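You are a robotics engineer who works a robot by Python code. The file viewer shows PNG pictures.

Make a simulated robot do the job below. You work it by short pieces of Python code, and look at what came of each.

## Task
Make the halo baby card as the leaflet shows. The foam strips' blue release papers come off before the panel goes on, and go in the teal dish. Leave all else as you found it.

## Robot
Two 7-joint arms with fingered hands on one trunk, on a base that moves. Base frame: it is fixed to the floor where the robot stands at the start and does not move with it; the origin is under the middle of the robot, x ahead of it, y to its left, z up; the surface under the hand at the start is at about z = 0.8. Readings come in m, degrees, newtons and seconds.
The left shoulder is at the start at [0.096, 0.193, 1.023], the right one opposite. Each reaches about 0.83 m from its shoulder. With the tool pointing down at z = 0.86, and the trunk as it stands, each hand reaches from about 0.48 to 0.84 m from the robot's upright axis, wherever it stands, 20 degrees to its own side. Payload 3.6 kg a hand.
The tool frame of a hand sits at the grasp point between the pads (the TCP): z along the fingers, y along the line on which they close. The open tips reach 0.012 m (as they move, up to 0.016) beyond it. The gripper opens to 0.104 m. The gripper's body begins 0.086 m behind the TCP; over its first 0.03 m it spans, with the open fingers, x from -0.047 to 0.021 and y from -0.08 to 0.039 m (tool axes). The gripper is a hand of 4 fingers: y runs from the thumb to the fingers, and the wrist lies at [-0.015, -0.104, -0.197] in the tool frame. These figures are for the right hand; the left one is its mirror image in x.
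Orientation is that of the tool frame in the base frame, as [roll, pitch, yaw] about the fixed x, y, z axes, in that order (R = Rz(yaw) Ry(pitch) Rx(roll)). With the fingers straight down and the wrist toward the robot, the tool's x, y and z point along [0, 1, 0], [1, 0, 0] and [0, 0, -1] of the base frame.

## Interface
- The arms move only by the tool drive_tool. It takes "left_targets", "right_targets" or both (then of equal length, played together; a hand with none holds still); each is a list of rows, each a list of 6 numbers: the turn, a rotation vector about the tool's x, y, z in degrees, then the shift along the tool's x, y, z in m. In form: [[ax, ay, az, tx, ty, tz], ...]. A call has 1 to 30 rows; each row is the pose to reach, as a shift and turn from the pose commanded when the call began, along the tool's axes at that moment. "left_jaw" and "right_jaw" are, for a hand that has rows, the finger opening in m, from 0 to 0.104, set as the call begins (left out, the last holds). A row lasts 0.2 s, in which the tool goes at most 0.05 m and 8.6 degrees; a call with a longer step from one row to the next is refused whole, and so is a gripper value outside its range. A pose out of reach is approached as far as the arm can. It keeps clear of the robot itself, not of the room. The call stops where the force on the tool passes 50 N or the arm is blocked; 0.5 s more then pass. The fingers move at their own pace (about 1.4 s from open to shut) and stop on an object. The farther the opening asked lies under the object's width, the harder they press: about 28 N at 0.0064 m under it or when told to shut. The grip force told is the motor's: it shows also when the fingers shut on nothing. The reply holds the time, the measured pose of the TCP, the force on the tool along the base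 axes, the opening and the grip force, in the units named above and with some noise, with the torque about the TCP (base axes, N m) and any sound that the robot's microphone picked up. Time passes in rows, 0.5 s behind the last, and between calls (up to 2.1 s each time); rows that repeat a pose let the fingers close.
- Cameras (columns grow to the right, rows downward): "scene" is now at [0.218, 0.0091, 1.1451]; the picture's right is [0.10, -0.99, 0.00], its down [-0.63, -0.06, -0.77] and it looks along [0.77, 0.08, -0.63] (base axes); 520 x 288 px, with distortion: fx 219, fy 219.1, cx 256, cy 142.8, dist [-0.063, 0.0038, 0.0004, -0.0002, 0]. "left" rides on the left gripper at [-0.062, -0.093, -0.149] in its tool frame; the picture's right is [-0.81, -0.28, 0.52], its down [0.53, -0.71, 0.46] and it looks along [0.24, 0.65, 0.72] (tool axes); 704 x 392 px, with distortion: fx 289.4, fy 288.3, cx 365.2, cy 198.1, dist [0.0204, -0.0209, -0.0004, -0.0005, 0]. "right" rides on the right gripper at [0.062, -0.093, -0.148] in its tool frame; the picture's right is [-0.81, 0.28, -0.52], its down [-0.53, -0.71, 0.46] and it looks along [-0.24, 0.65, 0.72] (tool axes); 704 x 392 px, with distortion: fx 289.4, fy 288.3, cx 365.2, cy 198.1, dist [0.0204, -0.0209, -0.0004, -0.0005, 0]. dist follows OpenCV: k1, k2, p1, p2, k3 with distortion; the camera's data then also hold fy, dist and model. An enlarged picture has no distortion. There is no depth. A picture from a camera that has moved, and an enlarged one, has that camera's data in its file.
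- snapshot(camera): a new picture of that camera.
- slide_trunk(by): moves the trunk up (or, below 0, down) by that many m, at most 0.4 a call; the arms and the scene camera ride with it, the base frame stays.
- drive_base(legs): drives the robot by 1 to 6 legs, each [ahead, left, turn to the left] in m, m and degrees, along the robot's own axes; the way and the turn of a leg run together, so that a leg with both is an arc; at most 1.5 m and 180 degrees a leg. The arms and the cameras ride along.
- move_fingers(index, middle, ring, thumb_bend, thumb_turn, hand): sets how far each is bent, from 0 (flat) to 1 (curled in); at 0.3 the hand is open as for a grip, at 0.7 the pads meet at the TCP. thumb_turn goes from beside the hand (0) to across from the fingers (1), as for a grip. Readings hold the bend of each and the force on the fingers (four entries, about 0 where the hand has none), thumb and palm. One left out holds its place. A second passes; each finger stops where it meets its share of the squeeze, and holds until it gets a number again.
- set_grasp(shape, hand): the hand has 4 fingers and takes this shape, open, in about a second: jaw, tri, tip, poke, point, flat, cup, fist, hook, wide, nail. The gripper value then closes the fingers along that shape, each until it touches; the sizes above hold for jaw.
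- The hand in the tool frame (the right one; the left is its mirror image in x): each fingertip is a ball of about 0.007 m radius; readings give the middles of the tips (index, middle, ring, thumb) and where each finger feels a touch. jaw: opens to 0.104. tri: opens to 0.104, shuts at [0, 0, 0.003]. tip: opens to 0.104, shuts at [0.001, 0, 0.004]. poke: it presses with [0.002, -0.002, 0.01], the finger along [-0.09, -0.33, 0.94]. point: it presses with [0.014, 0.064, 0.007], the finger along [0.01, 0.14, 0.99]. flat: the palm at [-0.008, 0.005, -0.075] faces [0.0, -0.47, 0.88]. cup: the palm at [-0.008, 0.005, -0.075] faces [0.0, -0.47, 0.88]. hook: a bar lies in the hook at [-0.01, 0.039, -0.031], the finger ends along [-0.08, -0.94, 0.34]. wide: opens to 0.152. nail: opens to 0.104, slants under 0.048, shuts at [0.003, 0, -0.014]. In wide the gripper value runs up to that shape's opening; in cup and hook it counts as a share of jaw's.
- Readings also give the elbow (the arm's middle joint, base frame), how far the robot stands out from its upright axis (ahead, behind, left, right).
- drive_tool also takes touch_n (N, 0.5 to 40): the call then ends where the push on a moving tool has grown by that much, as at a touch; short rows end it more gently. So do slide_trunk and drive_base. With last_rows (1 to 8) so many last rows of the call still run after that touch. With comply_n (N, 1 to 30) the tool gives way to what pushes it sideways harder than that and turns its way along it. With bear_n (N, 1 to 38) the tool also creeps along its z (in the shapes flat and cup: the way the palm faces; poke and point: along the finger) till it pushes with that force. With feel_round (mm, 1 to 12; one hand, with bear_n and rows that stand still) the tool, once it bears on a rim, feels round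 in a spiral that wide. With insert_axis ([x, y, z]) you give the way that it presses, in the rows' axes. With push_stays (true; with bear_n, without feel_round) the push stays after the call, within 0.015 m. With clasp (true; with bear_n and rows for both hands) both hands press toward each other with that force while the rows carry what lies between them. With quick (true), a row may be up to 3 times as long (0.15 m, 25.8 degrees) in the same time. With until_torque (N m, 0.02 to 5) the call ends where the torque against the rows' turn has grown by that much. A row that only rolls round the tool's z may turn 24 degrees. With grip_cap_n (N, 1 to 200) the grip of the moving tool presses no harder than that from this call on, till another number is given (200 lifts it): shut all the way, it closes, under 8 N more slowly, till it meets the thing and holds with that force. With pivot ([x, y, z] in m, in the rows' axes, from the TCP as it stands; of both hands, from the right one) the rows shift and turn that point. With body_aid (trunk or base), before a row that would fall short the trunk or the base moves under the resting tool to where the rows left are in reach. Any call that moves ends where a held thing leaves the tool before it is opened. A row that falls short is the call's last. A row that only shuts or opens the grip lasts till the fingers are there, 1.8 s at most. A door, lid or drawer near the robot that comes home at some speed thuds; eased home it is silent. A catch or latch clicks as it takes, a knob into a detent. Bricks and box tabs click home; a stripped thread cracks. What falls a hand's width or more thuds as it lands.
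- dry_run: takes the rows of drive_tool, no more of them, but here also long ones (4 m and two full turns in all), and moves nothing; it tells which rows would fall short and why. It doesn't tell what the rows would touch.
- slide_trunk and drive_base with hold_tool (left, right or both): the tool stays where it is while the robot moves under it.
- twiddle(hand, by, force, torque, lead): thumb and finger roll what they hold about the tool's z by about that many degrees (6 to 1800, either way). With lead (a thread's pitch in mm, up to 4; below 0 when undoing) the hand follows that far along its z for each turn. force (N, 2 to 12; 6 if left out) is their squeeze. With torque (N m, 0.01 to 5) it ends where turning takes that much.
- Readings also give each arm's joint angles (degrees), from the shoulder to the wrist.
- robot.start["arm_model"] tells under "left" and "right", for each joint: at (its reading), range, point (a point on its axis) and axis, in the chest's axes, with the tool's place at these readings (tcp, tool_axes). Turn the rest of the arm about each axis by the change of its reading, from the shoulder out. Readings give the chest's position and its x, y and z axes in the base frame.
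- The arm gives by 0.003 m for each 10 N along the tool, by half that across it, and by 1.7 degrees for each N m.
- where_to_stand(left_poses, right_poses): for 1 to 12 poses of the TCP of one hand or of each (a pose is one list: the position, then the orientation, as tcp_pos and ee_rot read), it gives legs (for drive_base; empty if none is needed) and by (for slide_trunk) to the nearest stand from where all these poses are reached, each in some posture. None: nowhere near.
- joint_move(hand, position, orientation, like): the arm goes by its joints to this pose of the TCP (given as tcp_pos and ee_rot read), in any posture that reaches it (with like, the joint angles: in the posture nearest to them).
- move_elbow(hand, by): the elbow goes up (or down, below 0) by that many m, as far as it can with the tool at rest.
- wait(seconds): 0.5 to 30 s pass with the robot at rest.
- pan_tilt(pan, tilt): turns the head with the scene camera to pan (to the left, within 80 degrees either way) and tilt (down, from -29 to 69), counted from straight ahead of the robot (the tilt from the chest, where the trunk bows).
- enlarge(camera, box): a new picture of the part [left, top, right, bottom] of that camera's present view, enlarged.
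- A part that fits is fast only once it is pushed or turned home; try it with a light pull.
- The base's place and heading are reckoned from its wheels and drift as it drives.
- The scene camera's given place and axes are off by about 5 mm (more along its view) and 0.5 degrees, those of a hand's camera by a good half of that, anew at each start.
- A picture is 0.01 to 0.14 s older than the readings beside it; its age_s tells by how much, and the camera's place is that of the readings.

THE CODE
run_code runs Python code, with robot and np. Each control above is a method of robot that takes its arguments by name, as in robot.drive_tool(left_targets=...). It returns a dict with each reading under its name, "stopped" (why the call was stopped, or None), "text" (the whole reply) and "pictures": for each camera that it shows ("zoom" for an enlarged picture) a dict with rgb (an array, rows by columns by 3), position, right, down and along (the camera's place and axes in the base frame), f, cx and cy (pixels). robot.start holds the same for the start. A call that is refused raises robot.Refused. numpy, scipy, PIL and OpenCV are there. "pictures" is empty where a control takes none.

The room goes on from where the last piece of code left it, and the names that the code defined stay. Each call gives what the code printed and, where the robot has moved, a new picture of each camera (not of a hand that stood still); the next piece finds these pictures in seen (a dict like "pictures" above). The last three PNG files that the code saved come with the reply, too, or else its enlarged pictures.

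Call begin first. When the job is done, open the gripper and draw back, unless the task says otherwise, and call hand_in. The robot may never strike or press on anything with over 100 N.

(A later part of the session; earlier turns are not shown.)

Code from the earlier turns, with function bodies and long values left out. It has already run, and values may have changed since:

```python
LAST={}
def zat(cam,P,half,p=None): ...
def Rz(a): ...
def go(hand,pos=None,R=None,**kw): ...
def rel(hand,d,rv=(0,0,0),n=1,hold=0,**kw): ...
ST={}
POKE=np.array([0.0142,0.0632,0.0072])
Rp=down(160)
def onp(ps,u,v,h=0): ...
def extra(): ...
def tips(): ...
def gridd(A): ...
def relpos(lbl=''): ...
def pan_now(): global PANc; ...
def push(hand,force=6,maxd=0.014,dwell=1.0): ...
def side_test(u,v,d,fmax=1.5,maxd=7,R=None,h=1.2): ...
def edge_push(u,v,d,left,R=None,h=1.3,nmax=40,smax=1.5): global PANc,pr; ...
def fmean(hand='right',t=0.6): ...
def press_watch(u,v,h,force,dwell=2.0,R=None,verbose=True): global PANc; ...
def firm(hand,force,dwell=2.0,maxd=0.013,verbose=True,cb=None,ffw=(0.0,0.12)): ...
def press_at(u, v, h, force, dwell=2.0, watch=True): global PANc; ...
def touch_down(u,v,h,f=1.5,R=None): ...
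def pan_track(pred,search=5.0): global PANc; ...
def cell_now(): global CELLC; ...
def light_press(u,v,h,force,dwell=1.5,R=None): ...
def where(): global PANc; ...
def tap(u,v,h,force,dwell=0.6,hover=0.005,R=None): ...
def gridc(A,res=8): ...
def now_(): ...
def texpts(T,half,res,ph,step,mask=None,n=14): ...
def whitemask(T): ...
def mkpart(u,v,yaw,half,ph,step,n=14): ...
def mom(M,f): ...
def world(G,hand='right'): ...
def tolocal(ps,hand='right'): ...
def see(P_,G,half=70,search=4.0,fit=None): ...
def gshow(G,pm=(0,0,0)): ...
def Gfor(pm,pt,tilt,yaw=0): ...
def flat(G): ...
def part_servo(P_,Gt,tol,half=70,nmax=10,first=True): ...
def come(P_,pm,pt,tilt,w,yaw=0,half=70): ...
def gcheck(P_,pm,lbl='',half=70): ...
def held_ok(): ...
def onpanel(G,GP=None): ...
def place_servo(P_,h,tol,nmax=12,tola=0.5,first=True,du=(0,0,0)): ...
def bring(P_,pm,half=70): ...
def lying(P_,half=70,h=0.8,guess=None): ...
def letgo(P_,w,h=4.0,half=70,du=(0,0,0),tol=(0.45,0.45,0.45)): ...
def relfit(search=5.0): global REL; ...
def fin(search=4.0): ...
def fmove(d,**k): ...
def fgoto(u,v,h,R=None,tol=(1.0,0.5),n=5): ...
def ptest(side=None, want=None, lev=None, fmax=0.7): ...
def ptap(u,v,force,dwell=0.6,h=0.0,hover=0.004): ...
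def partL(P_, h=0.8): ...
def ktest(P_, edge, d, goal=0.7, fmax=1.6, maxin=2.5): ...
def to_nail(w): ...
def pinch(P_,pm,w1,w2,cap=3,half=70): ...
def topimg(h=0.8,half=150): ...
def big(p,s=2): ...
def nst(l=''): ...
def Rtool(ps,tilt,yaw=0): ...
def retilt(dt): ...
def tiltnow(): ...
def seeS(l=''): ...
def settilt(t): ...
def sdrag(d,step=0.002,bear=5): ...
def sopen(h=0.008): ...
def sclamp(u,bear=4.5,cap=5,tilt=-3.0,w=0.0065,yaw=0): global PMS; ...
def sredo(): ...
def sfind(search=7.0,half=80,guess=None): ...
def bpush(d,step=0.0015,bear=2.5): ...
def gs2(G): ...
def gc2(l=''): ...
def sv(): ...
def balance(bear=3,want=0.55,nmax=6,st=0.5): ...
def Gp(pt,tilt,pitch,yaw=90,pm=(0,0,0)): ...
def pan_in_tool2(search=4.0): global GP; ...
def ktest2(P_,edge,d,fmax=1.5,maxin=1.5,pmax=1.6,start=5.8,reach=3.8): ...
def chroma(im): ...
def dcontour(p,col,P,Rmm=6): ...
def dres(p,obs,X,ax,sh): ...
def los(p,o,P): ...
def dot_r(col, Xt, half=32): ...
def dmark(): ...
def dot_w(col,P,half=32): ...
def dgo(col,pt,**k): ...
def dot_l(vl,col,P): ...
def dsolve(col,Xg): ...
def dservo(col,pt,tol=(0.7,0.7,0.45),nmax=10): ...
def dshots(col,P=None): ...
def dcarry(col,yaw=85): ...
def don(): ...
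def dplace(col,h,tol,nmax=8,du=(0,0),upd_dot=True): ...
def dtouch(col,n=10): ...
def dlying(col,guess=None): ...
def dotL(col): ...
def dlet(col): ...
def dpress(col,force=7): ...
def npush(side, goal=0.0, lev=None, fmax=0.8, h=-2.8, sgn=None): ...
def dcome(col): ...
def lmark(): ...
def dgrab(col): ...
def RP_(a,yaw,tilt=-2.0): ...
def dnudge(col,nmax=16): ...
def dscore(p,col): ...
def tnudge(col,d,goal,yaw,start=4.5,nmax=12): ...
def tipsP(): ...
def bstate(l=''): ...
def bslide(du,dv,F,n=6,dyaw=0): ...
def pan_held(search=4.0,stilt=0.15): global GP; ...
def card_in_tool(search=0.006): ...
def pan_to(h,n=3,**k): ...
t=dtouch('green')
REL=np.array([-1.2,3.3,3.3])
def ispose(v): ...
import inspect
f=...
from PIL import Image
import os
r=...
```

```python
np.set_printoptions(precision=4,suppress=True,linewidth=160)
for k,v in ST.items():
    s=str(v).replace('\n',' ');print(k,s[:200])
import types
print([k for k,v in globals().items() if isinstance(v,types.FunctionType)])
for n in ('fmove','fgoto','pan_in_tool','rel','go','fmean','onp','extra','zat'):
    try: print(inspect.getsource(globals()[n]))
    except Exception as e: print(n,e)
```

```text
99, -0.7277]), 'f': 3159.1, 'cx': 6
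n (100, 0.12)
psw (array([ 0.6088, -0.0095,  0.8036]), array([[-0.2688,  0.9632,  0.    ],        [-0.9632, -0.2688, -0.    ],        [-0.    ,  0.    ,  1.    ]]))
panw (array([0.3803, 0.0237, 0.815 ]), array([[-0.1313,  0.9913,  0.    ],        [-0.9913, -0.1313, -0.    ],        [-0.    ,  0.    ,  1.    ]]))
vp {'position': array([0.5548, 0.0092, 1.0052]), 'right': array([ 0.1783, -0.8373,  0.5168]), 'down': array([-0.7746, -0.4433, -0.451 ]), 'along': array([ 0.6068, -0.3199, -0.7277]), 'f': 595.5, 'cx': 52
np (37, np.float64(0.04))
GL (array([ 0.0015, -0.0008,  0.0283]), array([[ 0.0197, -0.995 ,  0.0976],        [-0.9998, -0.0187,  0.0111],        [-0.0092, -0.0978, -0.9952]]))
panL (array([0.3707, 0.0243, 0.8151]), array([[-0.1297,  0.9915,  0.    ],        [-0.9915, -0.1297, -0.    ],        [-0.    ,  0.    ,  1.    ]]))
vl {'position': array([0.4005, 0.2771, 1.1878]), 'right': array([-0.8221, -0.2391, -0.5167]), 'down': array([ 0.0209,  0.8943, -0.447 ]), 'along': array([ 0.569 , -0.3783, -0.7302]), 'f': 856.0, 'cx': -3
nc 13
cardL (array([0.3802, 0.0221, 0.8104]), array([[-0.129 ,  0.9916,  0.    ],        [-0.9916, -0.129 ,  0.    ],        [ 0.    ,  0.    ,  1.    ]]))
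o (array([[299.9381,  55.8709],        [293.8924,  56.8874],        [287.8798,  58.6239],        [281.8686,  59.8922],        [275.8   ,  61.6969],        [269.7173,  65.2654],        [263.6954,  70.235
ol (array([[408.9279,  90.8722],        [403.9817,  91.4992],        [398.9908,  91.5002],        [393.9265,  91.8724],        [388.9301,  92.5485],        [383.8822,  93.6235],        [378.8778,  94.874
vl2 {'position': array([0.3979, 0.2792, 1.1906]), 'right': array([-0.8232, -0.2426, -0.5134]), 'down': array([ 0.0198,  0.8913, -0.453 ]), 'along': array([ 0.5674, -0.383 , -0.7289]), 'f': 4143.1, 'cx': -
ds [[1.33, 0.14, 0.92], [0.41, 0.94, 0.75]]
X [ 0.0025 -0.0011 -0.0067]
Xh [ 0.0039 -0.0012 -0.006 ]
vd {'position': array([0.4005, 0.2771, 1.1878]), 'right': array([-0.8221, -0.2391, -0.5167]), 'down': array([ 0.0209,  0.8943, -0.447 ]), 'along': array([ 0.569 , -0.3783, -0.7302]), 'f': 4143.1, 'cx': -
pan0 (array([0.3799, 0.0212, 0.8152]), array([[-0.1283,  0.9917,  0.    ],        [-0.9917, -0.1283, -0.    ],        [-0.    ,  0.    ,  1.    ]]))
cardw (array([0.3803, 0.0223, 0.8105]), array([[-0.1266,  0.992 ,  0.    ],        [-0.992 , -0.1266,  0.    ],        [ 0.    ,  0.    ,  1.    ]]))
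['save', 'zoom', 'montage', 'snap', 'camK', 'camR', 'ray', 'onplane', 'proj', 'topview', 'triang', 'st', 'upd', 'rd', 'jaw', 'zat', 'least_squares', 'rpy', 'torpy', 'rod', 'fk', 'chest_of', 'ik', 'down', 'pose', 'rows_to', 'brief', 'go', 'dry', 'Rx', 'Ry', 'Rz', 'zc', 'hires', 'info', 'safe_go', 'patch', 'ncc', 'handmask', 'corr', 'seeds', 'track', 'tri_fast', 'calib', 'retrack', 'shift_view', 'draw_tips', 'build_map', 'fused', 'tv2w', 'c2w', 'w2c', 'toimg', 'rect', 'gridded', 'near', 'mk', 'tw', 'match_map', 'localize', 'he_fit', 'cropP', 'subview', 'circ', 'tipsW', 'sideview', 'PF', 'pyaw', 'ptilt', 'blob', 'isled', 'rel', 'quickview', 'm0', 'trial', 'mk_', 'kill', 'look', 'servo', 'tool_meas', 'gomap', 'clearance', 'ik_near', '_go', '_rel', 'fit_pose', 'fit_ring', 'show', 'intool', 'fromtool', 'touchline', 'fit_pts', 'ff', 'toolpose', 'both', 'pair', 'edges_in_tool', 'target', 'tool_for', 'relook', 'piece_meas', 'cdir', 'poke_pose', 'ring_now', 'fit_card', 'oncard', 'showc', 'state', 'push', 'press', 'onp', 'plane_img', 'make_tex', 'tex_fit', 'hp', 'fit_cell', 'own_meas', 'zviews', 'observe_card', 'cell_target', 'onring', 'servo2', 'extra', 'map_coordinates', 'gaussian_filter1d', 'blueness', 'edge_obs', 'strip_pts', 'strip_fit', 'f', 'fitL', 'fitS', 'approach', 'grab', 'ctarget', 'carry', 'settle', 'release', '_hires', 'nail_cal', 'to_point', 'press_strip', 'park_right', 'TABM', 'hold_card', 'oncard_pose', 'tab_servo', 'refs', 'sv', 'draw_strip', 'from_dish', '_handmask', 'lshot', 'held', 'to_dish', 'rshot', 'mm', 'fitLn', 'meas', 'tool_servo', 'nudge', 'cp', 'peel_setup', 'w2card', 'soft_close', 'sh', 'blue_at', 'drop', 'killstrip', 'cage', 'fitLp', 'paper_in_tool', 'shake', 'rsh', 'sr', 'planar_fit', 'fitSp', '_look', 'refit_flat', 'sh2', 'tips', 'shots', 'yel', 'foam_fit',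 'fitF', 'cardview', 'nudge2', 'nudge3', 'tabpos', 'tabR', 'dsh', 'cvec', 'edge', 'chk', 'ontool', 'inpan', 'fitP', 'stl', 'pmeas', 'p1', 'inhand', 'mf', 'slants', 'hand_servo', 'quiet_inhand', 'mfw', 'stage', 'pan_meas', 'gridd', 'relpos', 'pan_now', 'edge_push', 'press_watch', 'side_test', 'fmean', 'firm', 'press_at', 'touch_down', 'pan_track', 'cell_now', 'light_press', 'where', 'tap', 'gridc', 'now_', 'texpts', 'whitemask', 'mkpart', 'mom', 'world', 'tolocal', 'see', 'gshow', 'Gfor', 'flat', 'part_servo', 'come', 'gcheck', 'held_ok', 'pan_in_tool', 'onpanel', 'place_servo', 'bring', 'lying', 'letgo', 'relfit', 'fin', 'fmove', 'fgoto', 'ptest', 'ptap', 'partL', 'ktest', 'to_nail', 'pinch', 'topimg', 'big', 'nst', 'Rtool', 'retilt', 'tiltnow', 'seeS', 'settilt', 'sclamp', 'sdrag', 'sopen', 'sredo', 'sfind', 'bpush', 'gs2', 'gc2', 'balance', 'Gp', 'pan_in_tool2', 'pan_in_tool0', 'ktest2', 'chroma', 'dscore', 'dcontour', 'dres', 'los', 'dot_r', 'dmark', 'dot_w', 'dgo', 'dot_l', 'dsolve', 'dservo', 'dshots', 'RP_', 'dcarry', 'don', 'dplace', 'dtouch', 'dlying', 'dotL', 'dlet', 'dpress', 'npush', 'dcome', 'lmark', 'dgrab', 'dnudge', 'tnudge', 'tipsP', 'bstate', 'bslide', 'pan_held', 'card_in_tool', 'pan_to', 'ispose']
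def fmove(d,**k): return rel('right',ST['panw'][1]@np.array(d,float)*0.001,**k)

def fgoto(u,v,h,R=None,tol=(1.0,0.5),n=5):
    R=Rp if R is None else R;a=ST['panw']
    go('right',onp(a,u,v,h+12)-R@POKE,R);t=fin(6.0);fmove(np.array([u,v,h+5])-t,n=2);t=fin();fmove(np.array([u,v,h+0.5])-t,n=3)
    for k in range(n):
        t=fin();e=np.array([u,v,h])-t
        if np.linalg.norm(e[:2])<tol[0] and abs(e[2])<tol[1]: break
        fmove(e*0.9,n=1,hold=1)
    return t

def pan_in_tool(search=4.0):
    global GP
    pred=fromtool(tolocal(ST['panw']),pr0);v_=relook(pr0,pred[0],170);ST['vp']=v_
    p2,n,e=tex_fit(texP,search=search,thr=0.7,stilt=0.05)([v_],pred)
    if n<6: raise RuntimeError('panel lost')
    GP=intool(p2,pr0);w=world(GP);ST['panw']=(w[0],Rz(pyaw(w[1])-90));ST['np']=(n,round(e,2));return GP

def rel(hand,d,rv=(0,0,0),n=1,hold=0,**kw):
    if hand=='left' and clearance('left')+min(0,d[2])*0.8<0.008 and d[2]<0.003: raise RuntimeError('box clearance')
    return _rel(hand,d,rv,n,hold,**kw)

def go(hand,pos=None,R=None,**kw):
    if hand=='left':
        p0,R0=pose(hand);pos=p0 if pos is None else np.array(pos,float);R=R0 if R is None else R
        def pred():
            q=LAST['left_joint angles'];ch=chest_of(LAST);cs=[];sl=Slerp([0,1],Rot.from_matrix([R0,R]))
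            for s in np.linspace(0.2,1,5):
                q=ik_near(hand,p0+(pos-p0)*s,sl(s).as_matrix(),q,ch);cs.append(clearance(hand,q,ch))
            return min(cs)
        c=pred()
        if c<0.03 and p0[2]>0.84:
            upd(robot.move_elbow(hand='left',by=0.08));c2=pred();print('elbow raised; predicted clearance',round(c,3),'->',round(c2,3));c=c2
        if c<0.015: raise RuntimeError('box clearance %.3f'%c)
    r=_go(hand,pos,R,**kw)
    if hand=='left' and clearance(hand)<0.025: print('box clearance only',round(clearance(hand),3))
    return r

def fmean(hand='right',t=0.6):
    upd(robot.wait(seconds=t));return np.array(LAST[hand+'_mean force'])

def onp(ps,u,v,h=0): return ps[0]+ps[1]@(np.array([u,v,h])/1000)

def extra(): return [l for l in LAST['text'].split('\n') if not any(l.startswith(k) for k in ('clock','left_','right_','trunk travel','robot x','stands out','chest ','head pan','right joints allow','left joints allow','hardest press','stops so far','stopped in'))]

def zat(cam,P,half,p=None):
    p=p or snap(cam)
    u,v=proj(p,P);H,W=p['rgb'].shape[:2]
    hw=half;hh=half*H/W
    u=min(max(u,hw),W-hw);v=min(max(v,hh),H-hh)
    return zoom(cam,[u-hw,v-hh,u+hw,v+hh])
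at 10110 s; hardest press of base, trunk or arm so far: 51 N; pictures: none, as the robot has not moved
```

```python
print([ (k,str(v).replace('\n',' ')[:110]) for k,v in list(ST.items())[:40]])
a=ST['cardw']
for i,(u,v) in enumerate([(55,35),(60,5),(60,-40)]):
    p=zat('right',onp(a,u,v,3),60);im_=p['rgb'];Image.fromarray(im_).resize((im_.shape[1]*2,im_.shape[0]*2),Image.LANCZOS).save(f'a{i}.png')
```

```text
[('G', '(array([ 0.0017, -0.001 ,  0.0139]), array([[ 0.0206, -0.9951,  0.0965],        [-0.9997, -0.0193,  0.0142],  '), ('obs', "{'position': array([0.2967, 0.2183, 1.042 ]), 'right': array([-0.8175, -0.2386, -0.5243]), 'down': array([ 0.0"), ('ps', '(array([0.3798, 0.0216, 0.8221]), array([[-0.129 ,  0.9916, -0.0096],        [-0.9916, -0.129 ,  0.0039],     '), ('views', "[{'position': array([ 0.2649, -0.0263,  0.9697]), 'right': array([-0.4657, -0.7055, -0.5342]), 'down': array(["), ('seen', '[ 0.5165 -0.147   0.8162]'), ('tiltw', '0.6'), ('vs', "[{'position': array([0.2976, 0.2192, 1.0401]), 'right': array([-0.8198, -0.2342, -0.5226]), 'down': array([ 0."), ('v', "{'position': array([0.5548, 0.0092, 1.0052]), 'right': array([ 0.1783, -0.8373,  0.5168]), 'down': array([-0.7"), ('n', '(100, 0.12)'), ('psw', '(array([ 0.6088, -0.0095,  0.8036]), array([[-0.2688,  0.9632,  0.    ],        [-0.9632, -0.2688, -0.    ],  '), ('panw', '(array([0.3803, 0.0237, 0.815 ]), array([[-0.1313,  0.9913,  0.    ],        [-0.9913, -0.1313, -0.    ],     '), ('vp', "{'position': array([0.5548, 0.0092, 1.0052]), 'right': array([ 0.1783, -0.8373,  0.5168]), 'down': array([-0.7"), ('np', '(37, np.float64(0.04))'), ('GL', '(array([ 0.0015, -0.0008,  0.0283]), array([[ 0.0197, -0.995 ,  0.0976],        [-0.9998, -0.0187,  0.0111],  '), ('panL', '(array([0.3707, 0.0243, 0.8151]),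 array([[-0.1297,  0.9915,  0.    ],        [-0.9915, -0.1297, -0.    ],     '), ('vl', "{'position': array([0.4005, 0.2771, 1.1878]), 'right': array([-0.8221, -0.2391, -0.5167]), 'down': array([ 0.0"), ('nc', '13'), ('cardL', '(array([0.3802, 0.0221, 0.8104]), array([[-0.129 ,  0.9916,  0.    ],        [-0.9916, -0.129 ,  0.    ],     '), ('o', '(array([[299.9381,  55.8709],        [293.8924,  56.8874],        [287.8798,  58.6239],        [281.8686,  59.'), ('ol', '(array([[408.9279,  90.8722],        [403.9817,  91.4992],        [398.9908,  91.5002],        [393.9265,  91.'), ('vl2', "{'position': array([0.3979, 0.2792, 1.1906]), 'right': array([-0.8232, -0.2426, -0.5134]), 'down': array([ 0.0"), ('ds', '[[1.33, 0.14, 0.92], [0.41, 0.94, 0.75]]'), ('X', '[ 0.0025 -0.0011 -0.0067]'), ('Xh', '[ 0.0039 -0.0012 -0.006 ]'), ('vd', "{'position': array([0.4005, 0.2771, 1.1878]), 'right': array([-0.8221, -0.2391, -0.5167]), 'down': array([ 0.0"), ('pan0', '(array([0.3799, 0.0212, 0.8152]), array([[-0.1283,  0.9917,  0.    ],        [-0.9917, -0.1283, -0.    ],     '), ('cardw', '(array([0.3803, 0.0223, 0.8105]), array([[-0.1266,  0.992 ,  0.    ],        [-0.992 , -0.1266,  0.    ],     ')]
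at 10115 s; hardest press of base, trunk or arm so far: 51 N; pictures: a0.png, a1.png, a2.png
```

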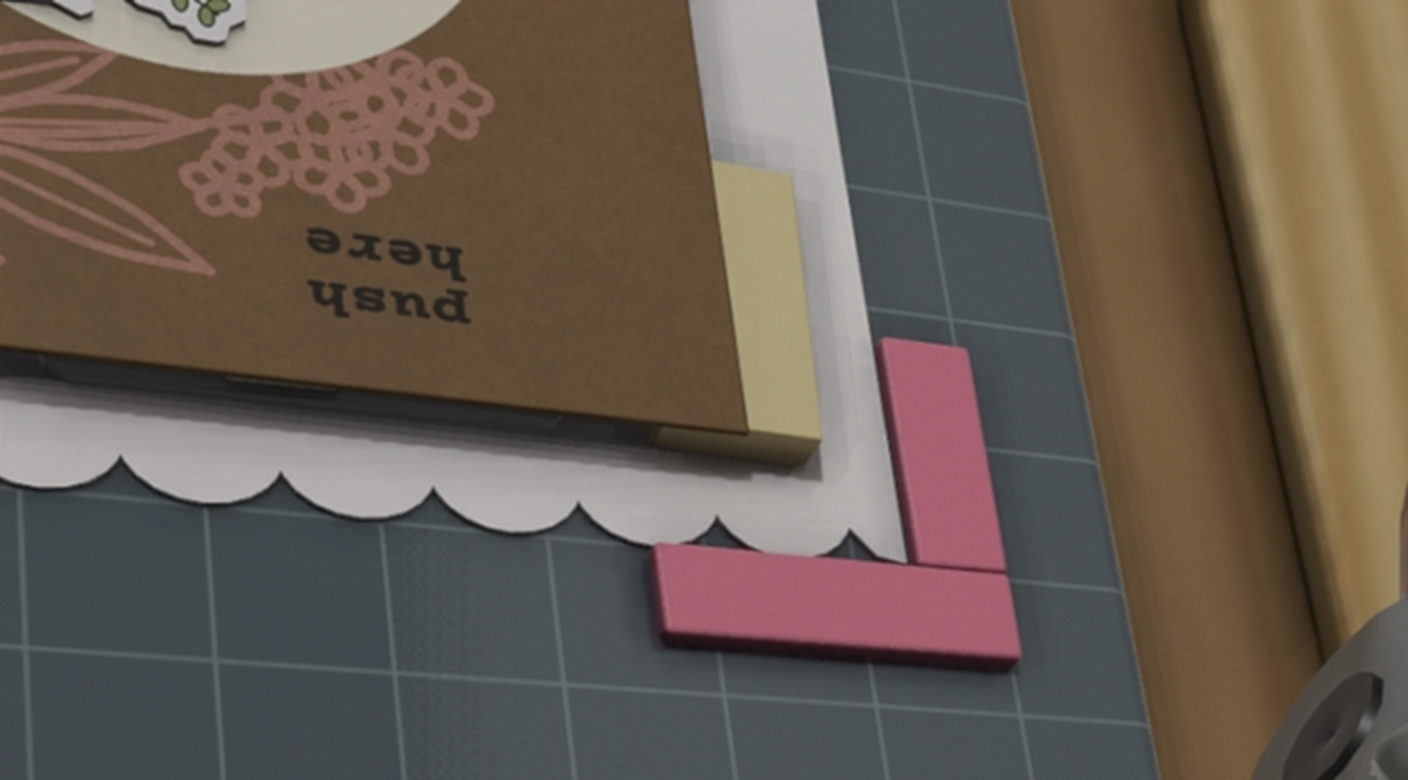

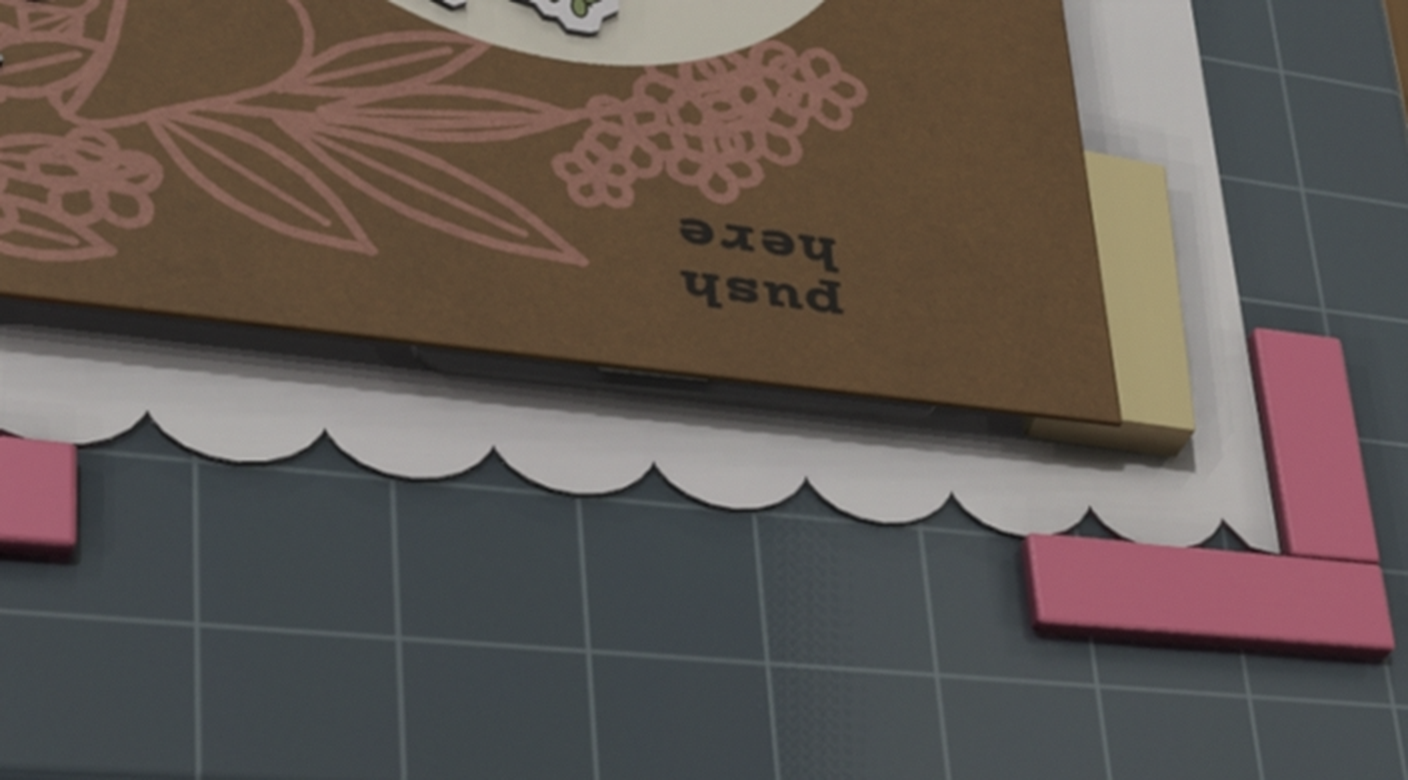

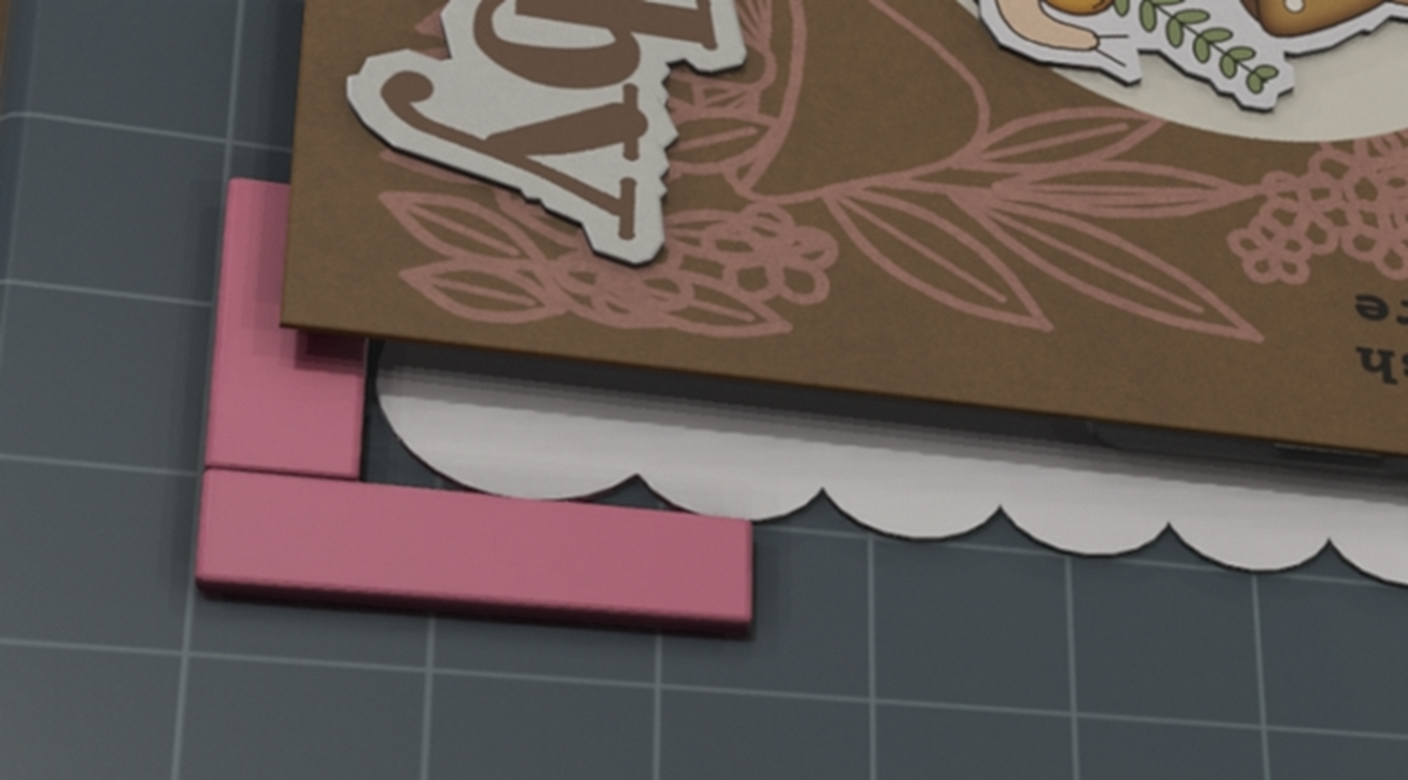

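```python
ST['panw']=(onp(ST['panw'],0,-9.7),ST['panw'][1])
go('right',onp(ST['panw'],0,-20,45)-Rp@POKE,Rp);print(extra())
print(fin(7.0),ST['np'])
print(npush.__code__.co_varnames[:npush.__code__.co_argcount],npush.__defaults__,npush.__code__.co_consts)
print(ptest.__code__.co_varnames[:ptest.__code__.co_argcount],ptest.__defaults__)
```

```text
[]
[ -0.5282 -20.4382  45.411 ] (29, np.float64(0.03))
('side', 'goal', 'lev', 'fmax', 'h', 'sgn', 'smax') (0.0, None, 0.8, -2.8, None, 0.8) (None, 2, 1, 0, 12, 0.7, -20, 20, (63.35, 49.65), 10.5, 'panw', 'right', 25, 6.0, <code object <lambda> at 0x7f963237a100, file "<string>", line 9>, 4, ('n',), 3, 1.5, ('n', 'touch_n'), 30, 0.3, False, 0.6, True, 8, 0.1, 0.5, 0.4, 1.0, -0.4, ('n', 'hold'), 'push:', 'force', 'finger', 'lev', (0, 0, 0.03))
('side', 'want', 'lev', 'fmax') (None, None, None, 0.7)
at 10119 s; hardest press of base, trunk or arm so far: 51 N; pictures: scene, right, 20823_zoom.png
```

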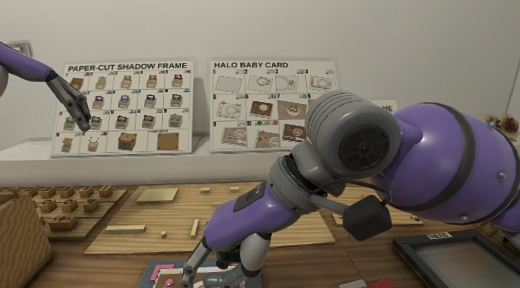

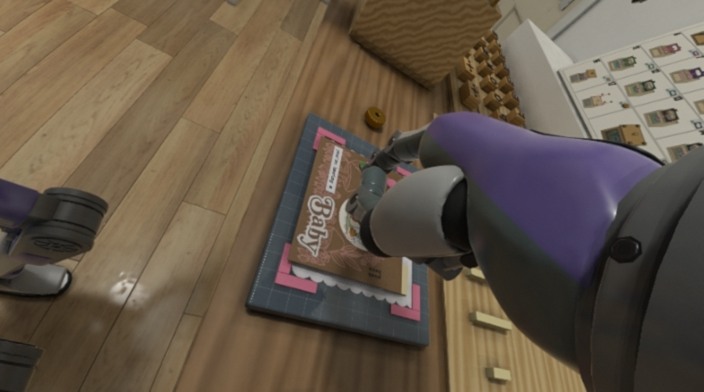

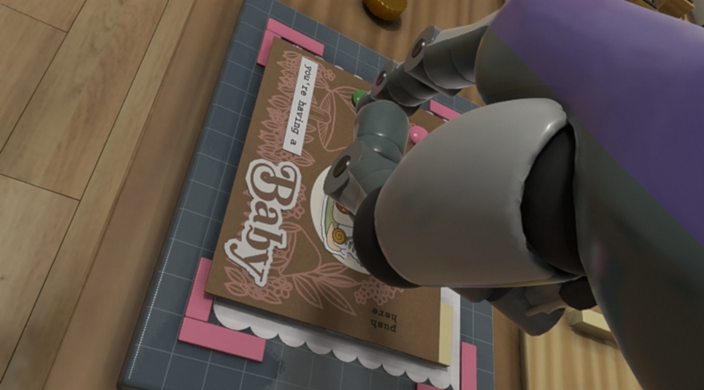

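```python
r=npush(1,goal=-1.7,h=-2.0,smax=1.5,sgn=1) if False else npush(1,goal=-1.7,h=-2.0,smax=1.5)
print(r,REL);now_()
```

```text
push: False force 0.1 finger [  0.9 -48.5  -1.5] lev -0.0
[-1.75 -1.9   1.4 ]
False [-1.7511 -1.9     1.3955]
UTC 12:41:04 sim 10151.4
at 10152 s; hardest press of base, trunk or arm so far: 51 N; pictures: scene, right, 20850_zoom.png, 20852_zoom.png, 20855_zoom.png
```

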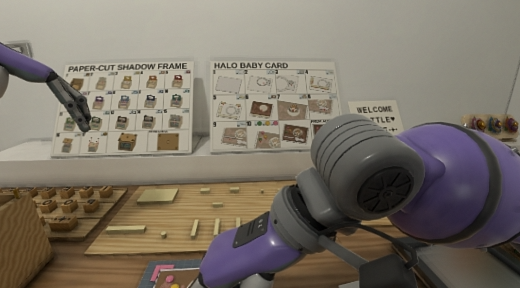

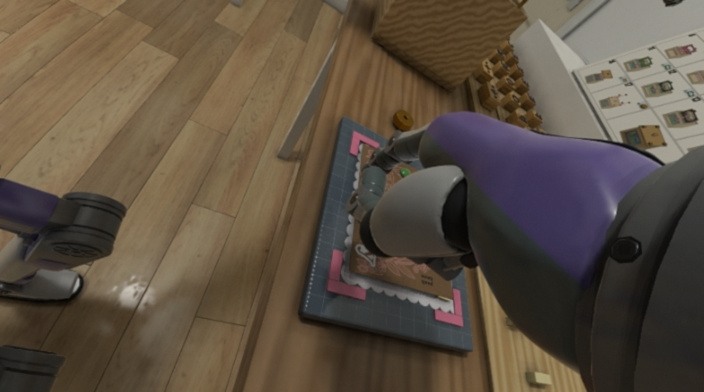

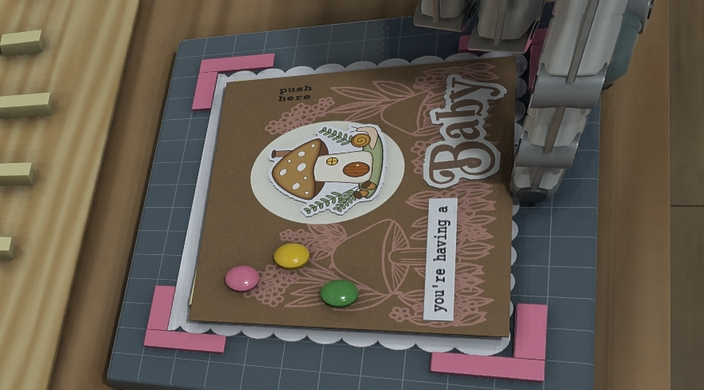

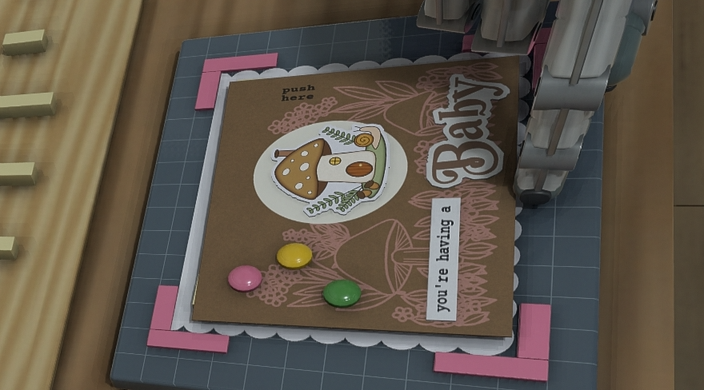

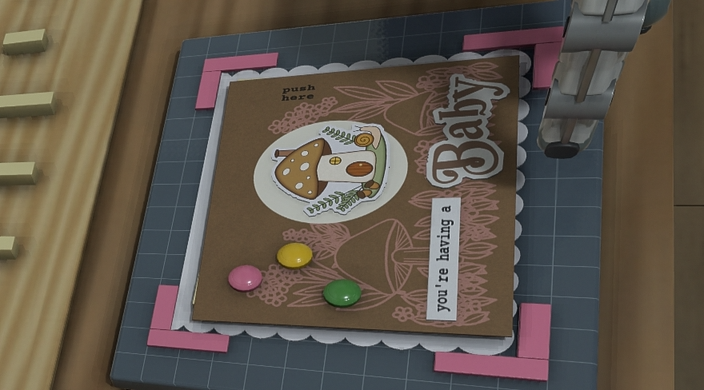

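```python
print(fin(5.0))
t=fgoto(-14,-6,2.0);print(t)
a=ST['panw']
rel('right',[0,-0.001,-0.012],n=10,touch_n=9);print(extra())
f=fmean('right',1.5);print(f)
relfit();print(REL)
def dstep(du,dv,dz=0,n=3,w=1.0):
    rel('right',ST['panw'][1]@np.array([du,dv,dz])*0.001,n=n);x=extra()
    f=fmean('right',w);relfit();print((du,dv,dz),'F',f.round(1),'REL',REL.round(2),*x);return f
dstep(1.5,1.5)
```

```text
Traceback (most recent call last):
  File "code492", line 1, in <module>
    print(fin(5.0))
          ~~~^^^^^
  File "code366", line 3, in fin
    pan_in_tool(search);a=ST['panw'];c,Rq=pose('right');return a[1].T@(c+Rq@POKE-a[0])*1000
    ~~~~~~~~~~~^^^^^^^^
  File "code362", line 7, in pan_in_tool
    if n<6: raise RuntimeError('panel lost')
            ^^^^^^^^^^^^^^^^^^^^^^^^^^^^^^^^
RuntimeError: panel lost
at 10154 s; hardest press of base, trunk or arm so far: 51 N; pictures: 20857_zoom.png
```

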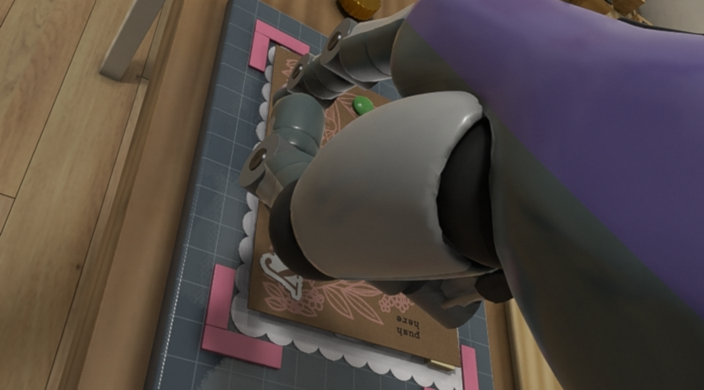

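```python
print(ST['panw'][0],ST['cardw'][0])
def pan_from_rel():
    c=ST['cardw'];ST['panw']=(np.r_[onp(c,REL[0],REL[1])[:2],ST['panw'][0][2]],c[1]@Rz(REL[2]))
pan_from_rel()
go('right',onp(ST['panw'],-14,-6,30)-Rp@POKE,Rp)
print(fin(5.0))
t=fgoto(-14,-6,2.0);print(t)
rel('right',[0,-0.001,-0.012],n=10,touch_n=9);print(extra())
f=fmean('right',1.5);print(f)
relfit();print(REL)
def dstep(du,dv,dz=0,n=3,w=1.0):
    rel('right',ST['panw'][1]@np.array([du,dv,dz])*0.001,n=n);x=extra()
    f=fmean('right',w);relfit();print((du,dv,dz),'F',f.round(1),'REL',REL.round(2),*x);return f
dstep(1.5,1.5)
```

```text
[0.3724 0.0255 0.8154] [0.3803 0.0223 0.8105]
[-12.2344  -7.299   31.6457]
[-14.0125  -6.3301   1.9346]
[]
[-0.56  0.19  3.36]
[-1.498  -1.8807  1.3697]
(1.5, 1.5, 0) F [-0.7  0.2  4.6] REL [-1.5  -1.85  1.35]
at 10176 s; hardest press of base, trunk or arm so far: 51 N; pictures: scene, right, 20869_zoom.png, 20872_zoom.png, 20875_zoom.png
```

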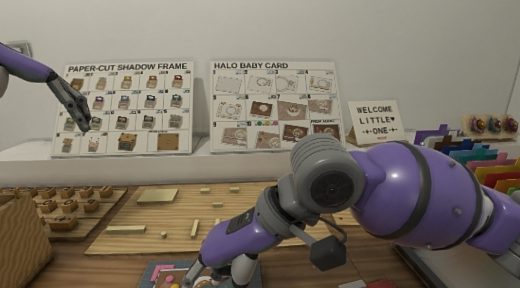

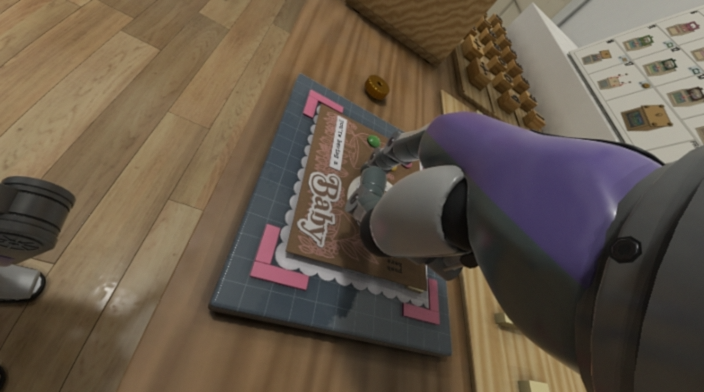

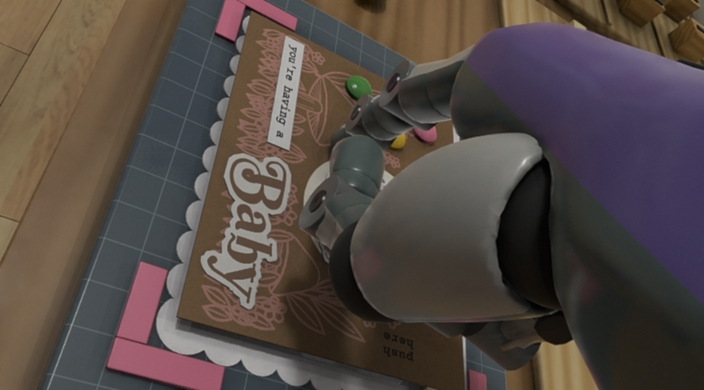

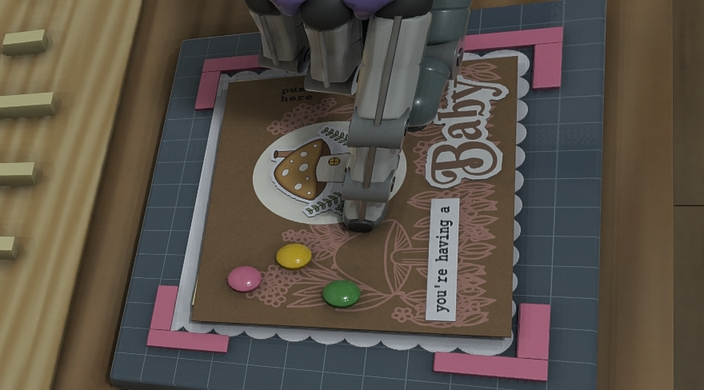

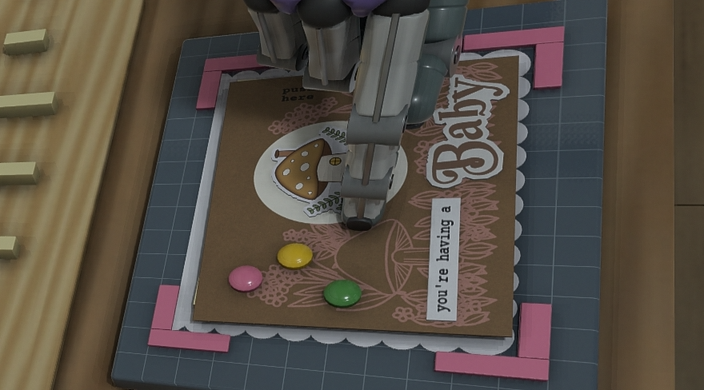

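```python
print(LAST['text'][:1500])
dstep(0,0,-3,w=0.6);dstep(0,0,-3,w=1.0)
dstep(0,2,0);dstep(0,2,0)
```

```text
clock: 10174.9
left_tcp_pos: [0.5005, 0.2395, 1.0403]
left_ee_rot: [-179.7, 0.2, 35.3]
left_force: [-0.4, 0.5, 0.1]
left_mean force: [0.22, -0.14, 0.36]
left_torque: [0.0, -0.02, 0.0]
left_grip_width: 0.0964
left_grip_force: 0.1
left_shape: jaw
left_bend: [0.3, 0.3, 0.3, 0.34, 0.97]
left_finger forces: [0.0, 0.0, 0.0, 0.0, 0.0, 0.0]
left_fingertips: [[-0.0058, 0.0591, 0.0034], [0.0118, 0.0602, 0.0039], [0.0286, 0.0595, 0.0007], [0.0001, -0.0594, 0.0013]]
left_joint angles: [154.9, 46.5, -74.9, 66.9, 112.1, -94.1, -24.1]
left_elbow: [0.2305, 0.4001, 1.0632]
right_tcp_pos: [0.3674, -0.0255, 0.8216]
right_ee_rot: [179.2, 0.1, 159.9]
right_force: [-0.6, 0.8, 3.8]
right_mean force: [-0.71, 0.15, 4.63]
right_torque: [0.27, -0.05, 0.04]
right_grip_width: 0.0001
right_grip_force: 0.1
right_shape: point
right_bend: [0.29, 1.0, 1.0, 0.99, 0.87]
right_finger forces: [4.3, 0.1, 0.1, 0.1, 0.0, 0.0]
right_fingertips: [[0.0135, 0.0634, -0.0001], [-0.0091, -0.0066, -0.0583], [-0.0257, -0.0092, -0.0627], [0.0181, 0.0313, -0.0267]]
right_touch: [[0.0153, 0.0638, 0.0053], -, -, -]
right_joint angles: [121.3, 45.6, -67.8, 124.5, 88.3, -69.2, 8.8]
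right_elbow: [0.2596, -0.3972, 0.9313]
trunk travel left (down, up): [-0.188, 0.348]
robot x, y, heading: [-0.0882, 0.0001, 0.0]
stands out: [0.659, 0.298, 0.47, 0.468]
chest position: [0.0076, -0.0012, 0.9713]
chest axes: [[0.7649, 0.0021, -0.6442], [-0.0027, 1.0, 0.0], [0.6442, 0.0017, 0.7649]]
head pan, tilt: [-12.0, 18.1]
hardest press of base, trun
(0, 0, -3) F [-0.2 -2.   7.6] REL [-1.46 -1.81  1.36]
(0, 0, -3) F [-2.2 -2.  10.7] REL [-1.62 -1.76  1.34]
(0, 2, 0) F [-2.2  1.1  9.5] REL [-1.72 -1.65  1.31]
(0, 2, 0) F [-3.3  1.1 10. ] REL [-1.63 -1.47  1.29]
at 10191 s; hardest press of base, trunk or arm so far: 51 N; pictures: scene, right, 20882_zoom.png, 20885_zoom.png, 20888_zoom.png
```

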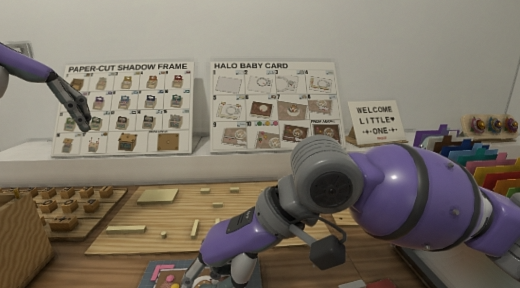

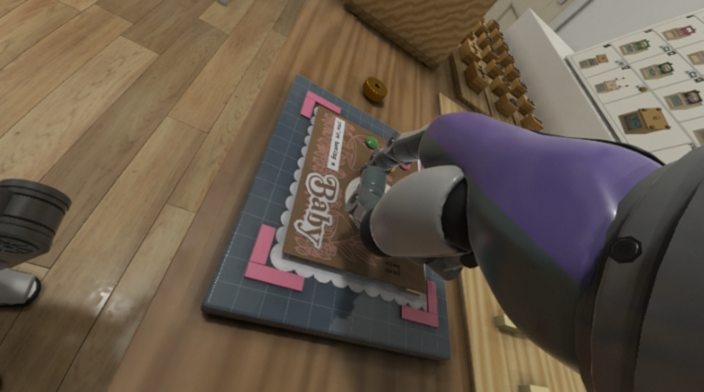

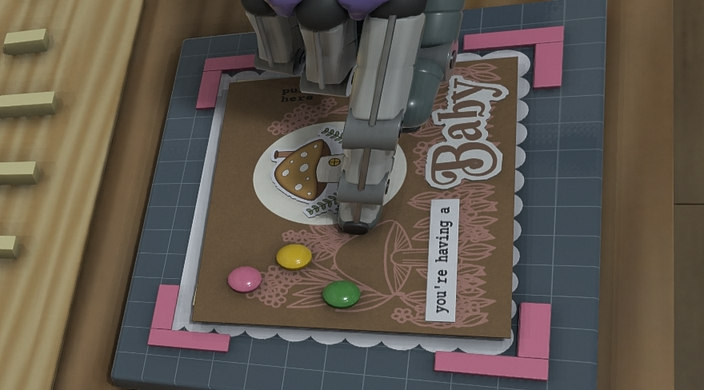

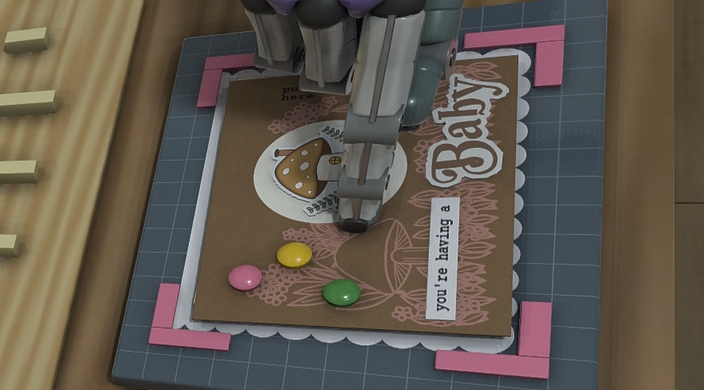

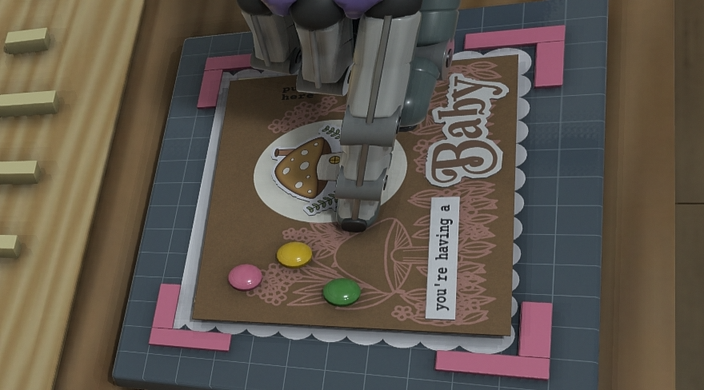

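```python
for k in range(3): dstep(1.5,1.5,0,w=1.0)
```

```text
(1.5, 1.5, 0) F [-4.6  1.  10.7] REL [-1.62 -1.1   1.32]
(1.5, 1.5, 0) F [-3.7  2.8 10.5] REL [-1.43 -0.8   1.31]
(1.5, 1.5, 0) F [-2.2  3.4 10.3] REL [-1.29 -0.54  1.34]
at 10203 s; hardest press of base, trunk or arm so far: 51 N; pictures: scene, right, 20892_zoom.png, 20895_zoom.png, 20898_zoom.png
```

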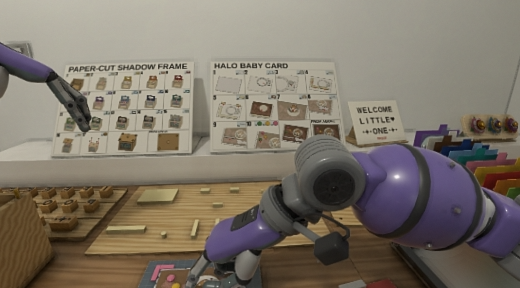

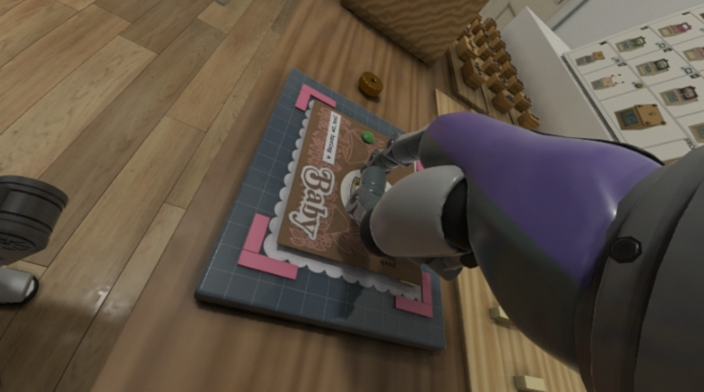

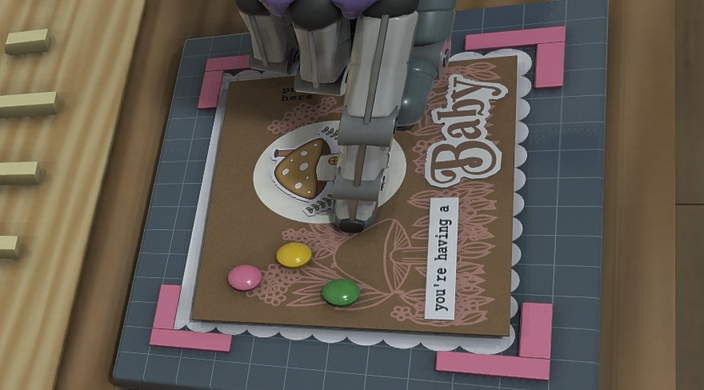

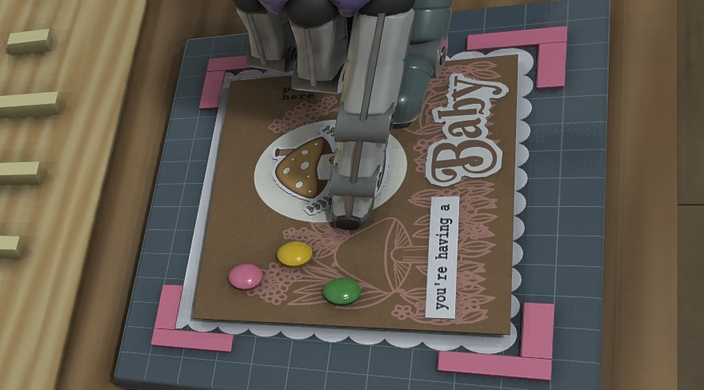

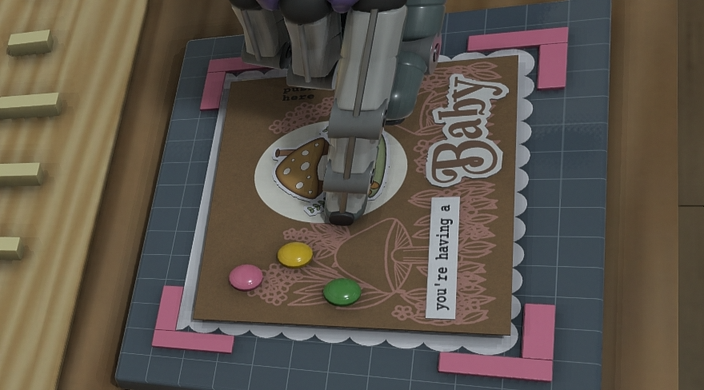

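```python
dstep(-2,-2,3,w=0.5);dstep(-1,-1,5,w=0.5)
rel('right',[0,0,0.012],n=4);rel('right',[0,0,0.02],n=2);relfit();print(REL,ST['cardL'][0])
pan_from_rel()
print(npush(0,goal=0.0));print(REL);now_()
```

```text
(-2, -2, 3) F [0.5 1.6 8.2] REL [-1.1  -0.41  1.33]
(-1, -1, 5) F [0.8 0.  2.2] REL [-1.09 -0.41  1.34]
[-1.1623 -0.4172  1.3285] [0.3803 0.0217 0.8104]
push: False force 0.1 finger [-71.1  12.6  -1.7] lev 13.7
[ 0.66 -0.85  0.62]
False
[ 0.6624 -0.8532  0.6228]
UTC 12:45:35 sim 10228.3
at 10229 s; hardest press of base, trunk or arm so far: 51 N; pictures: scene, right, 20916_zoom.png, 20918_zoom.png, 20921_zoom.png
```

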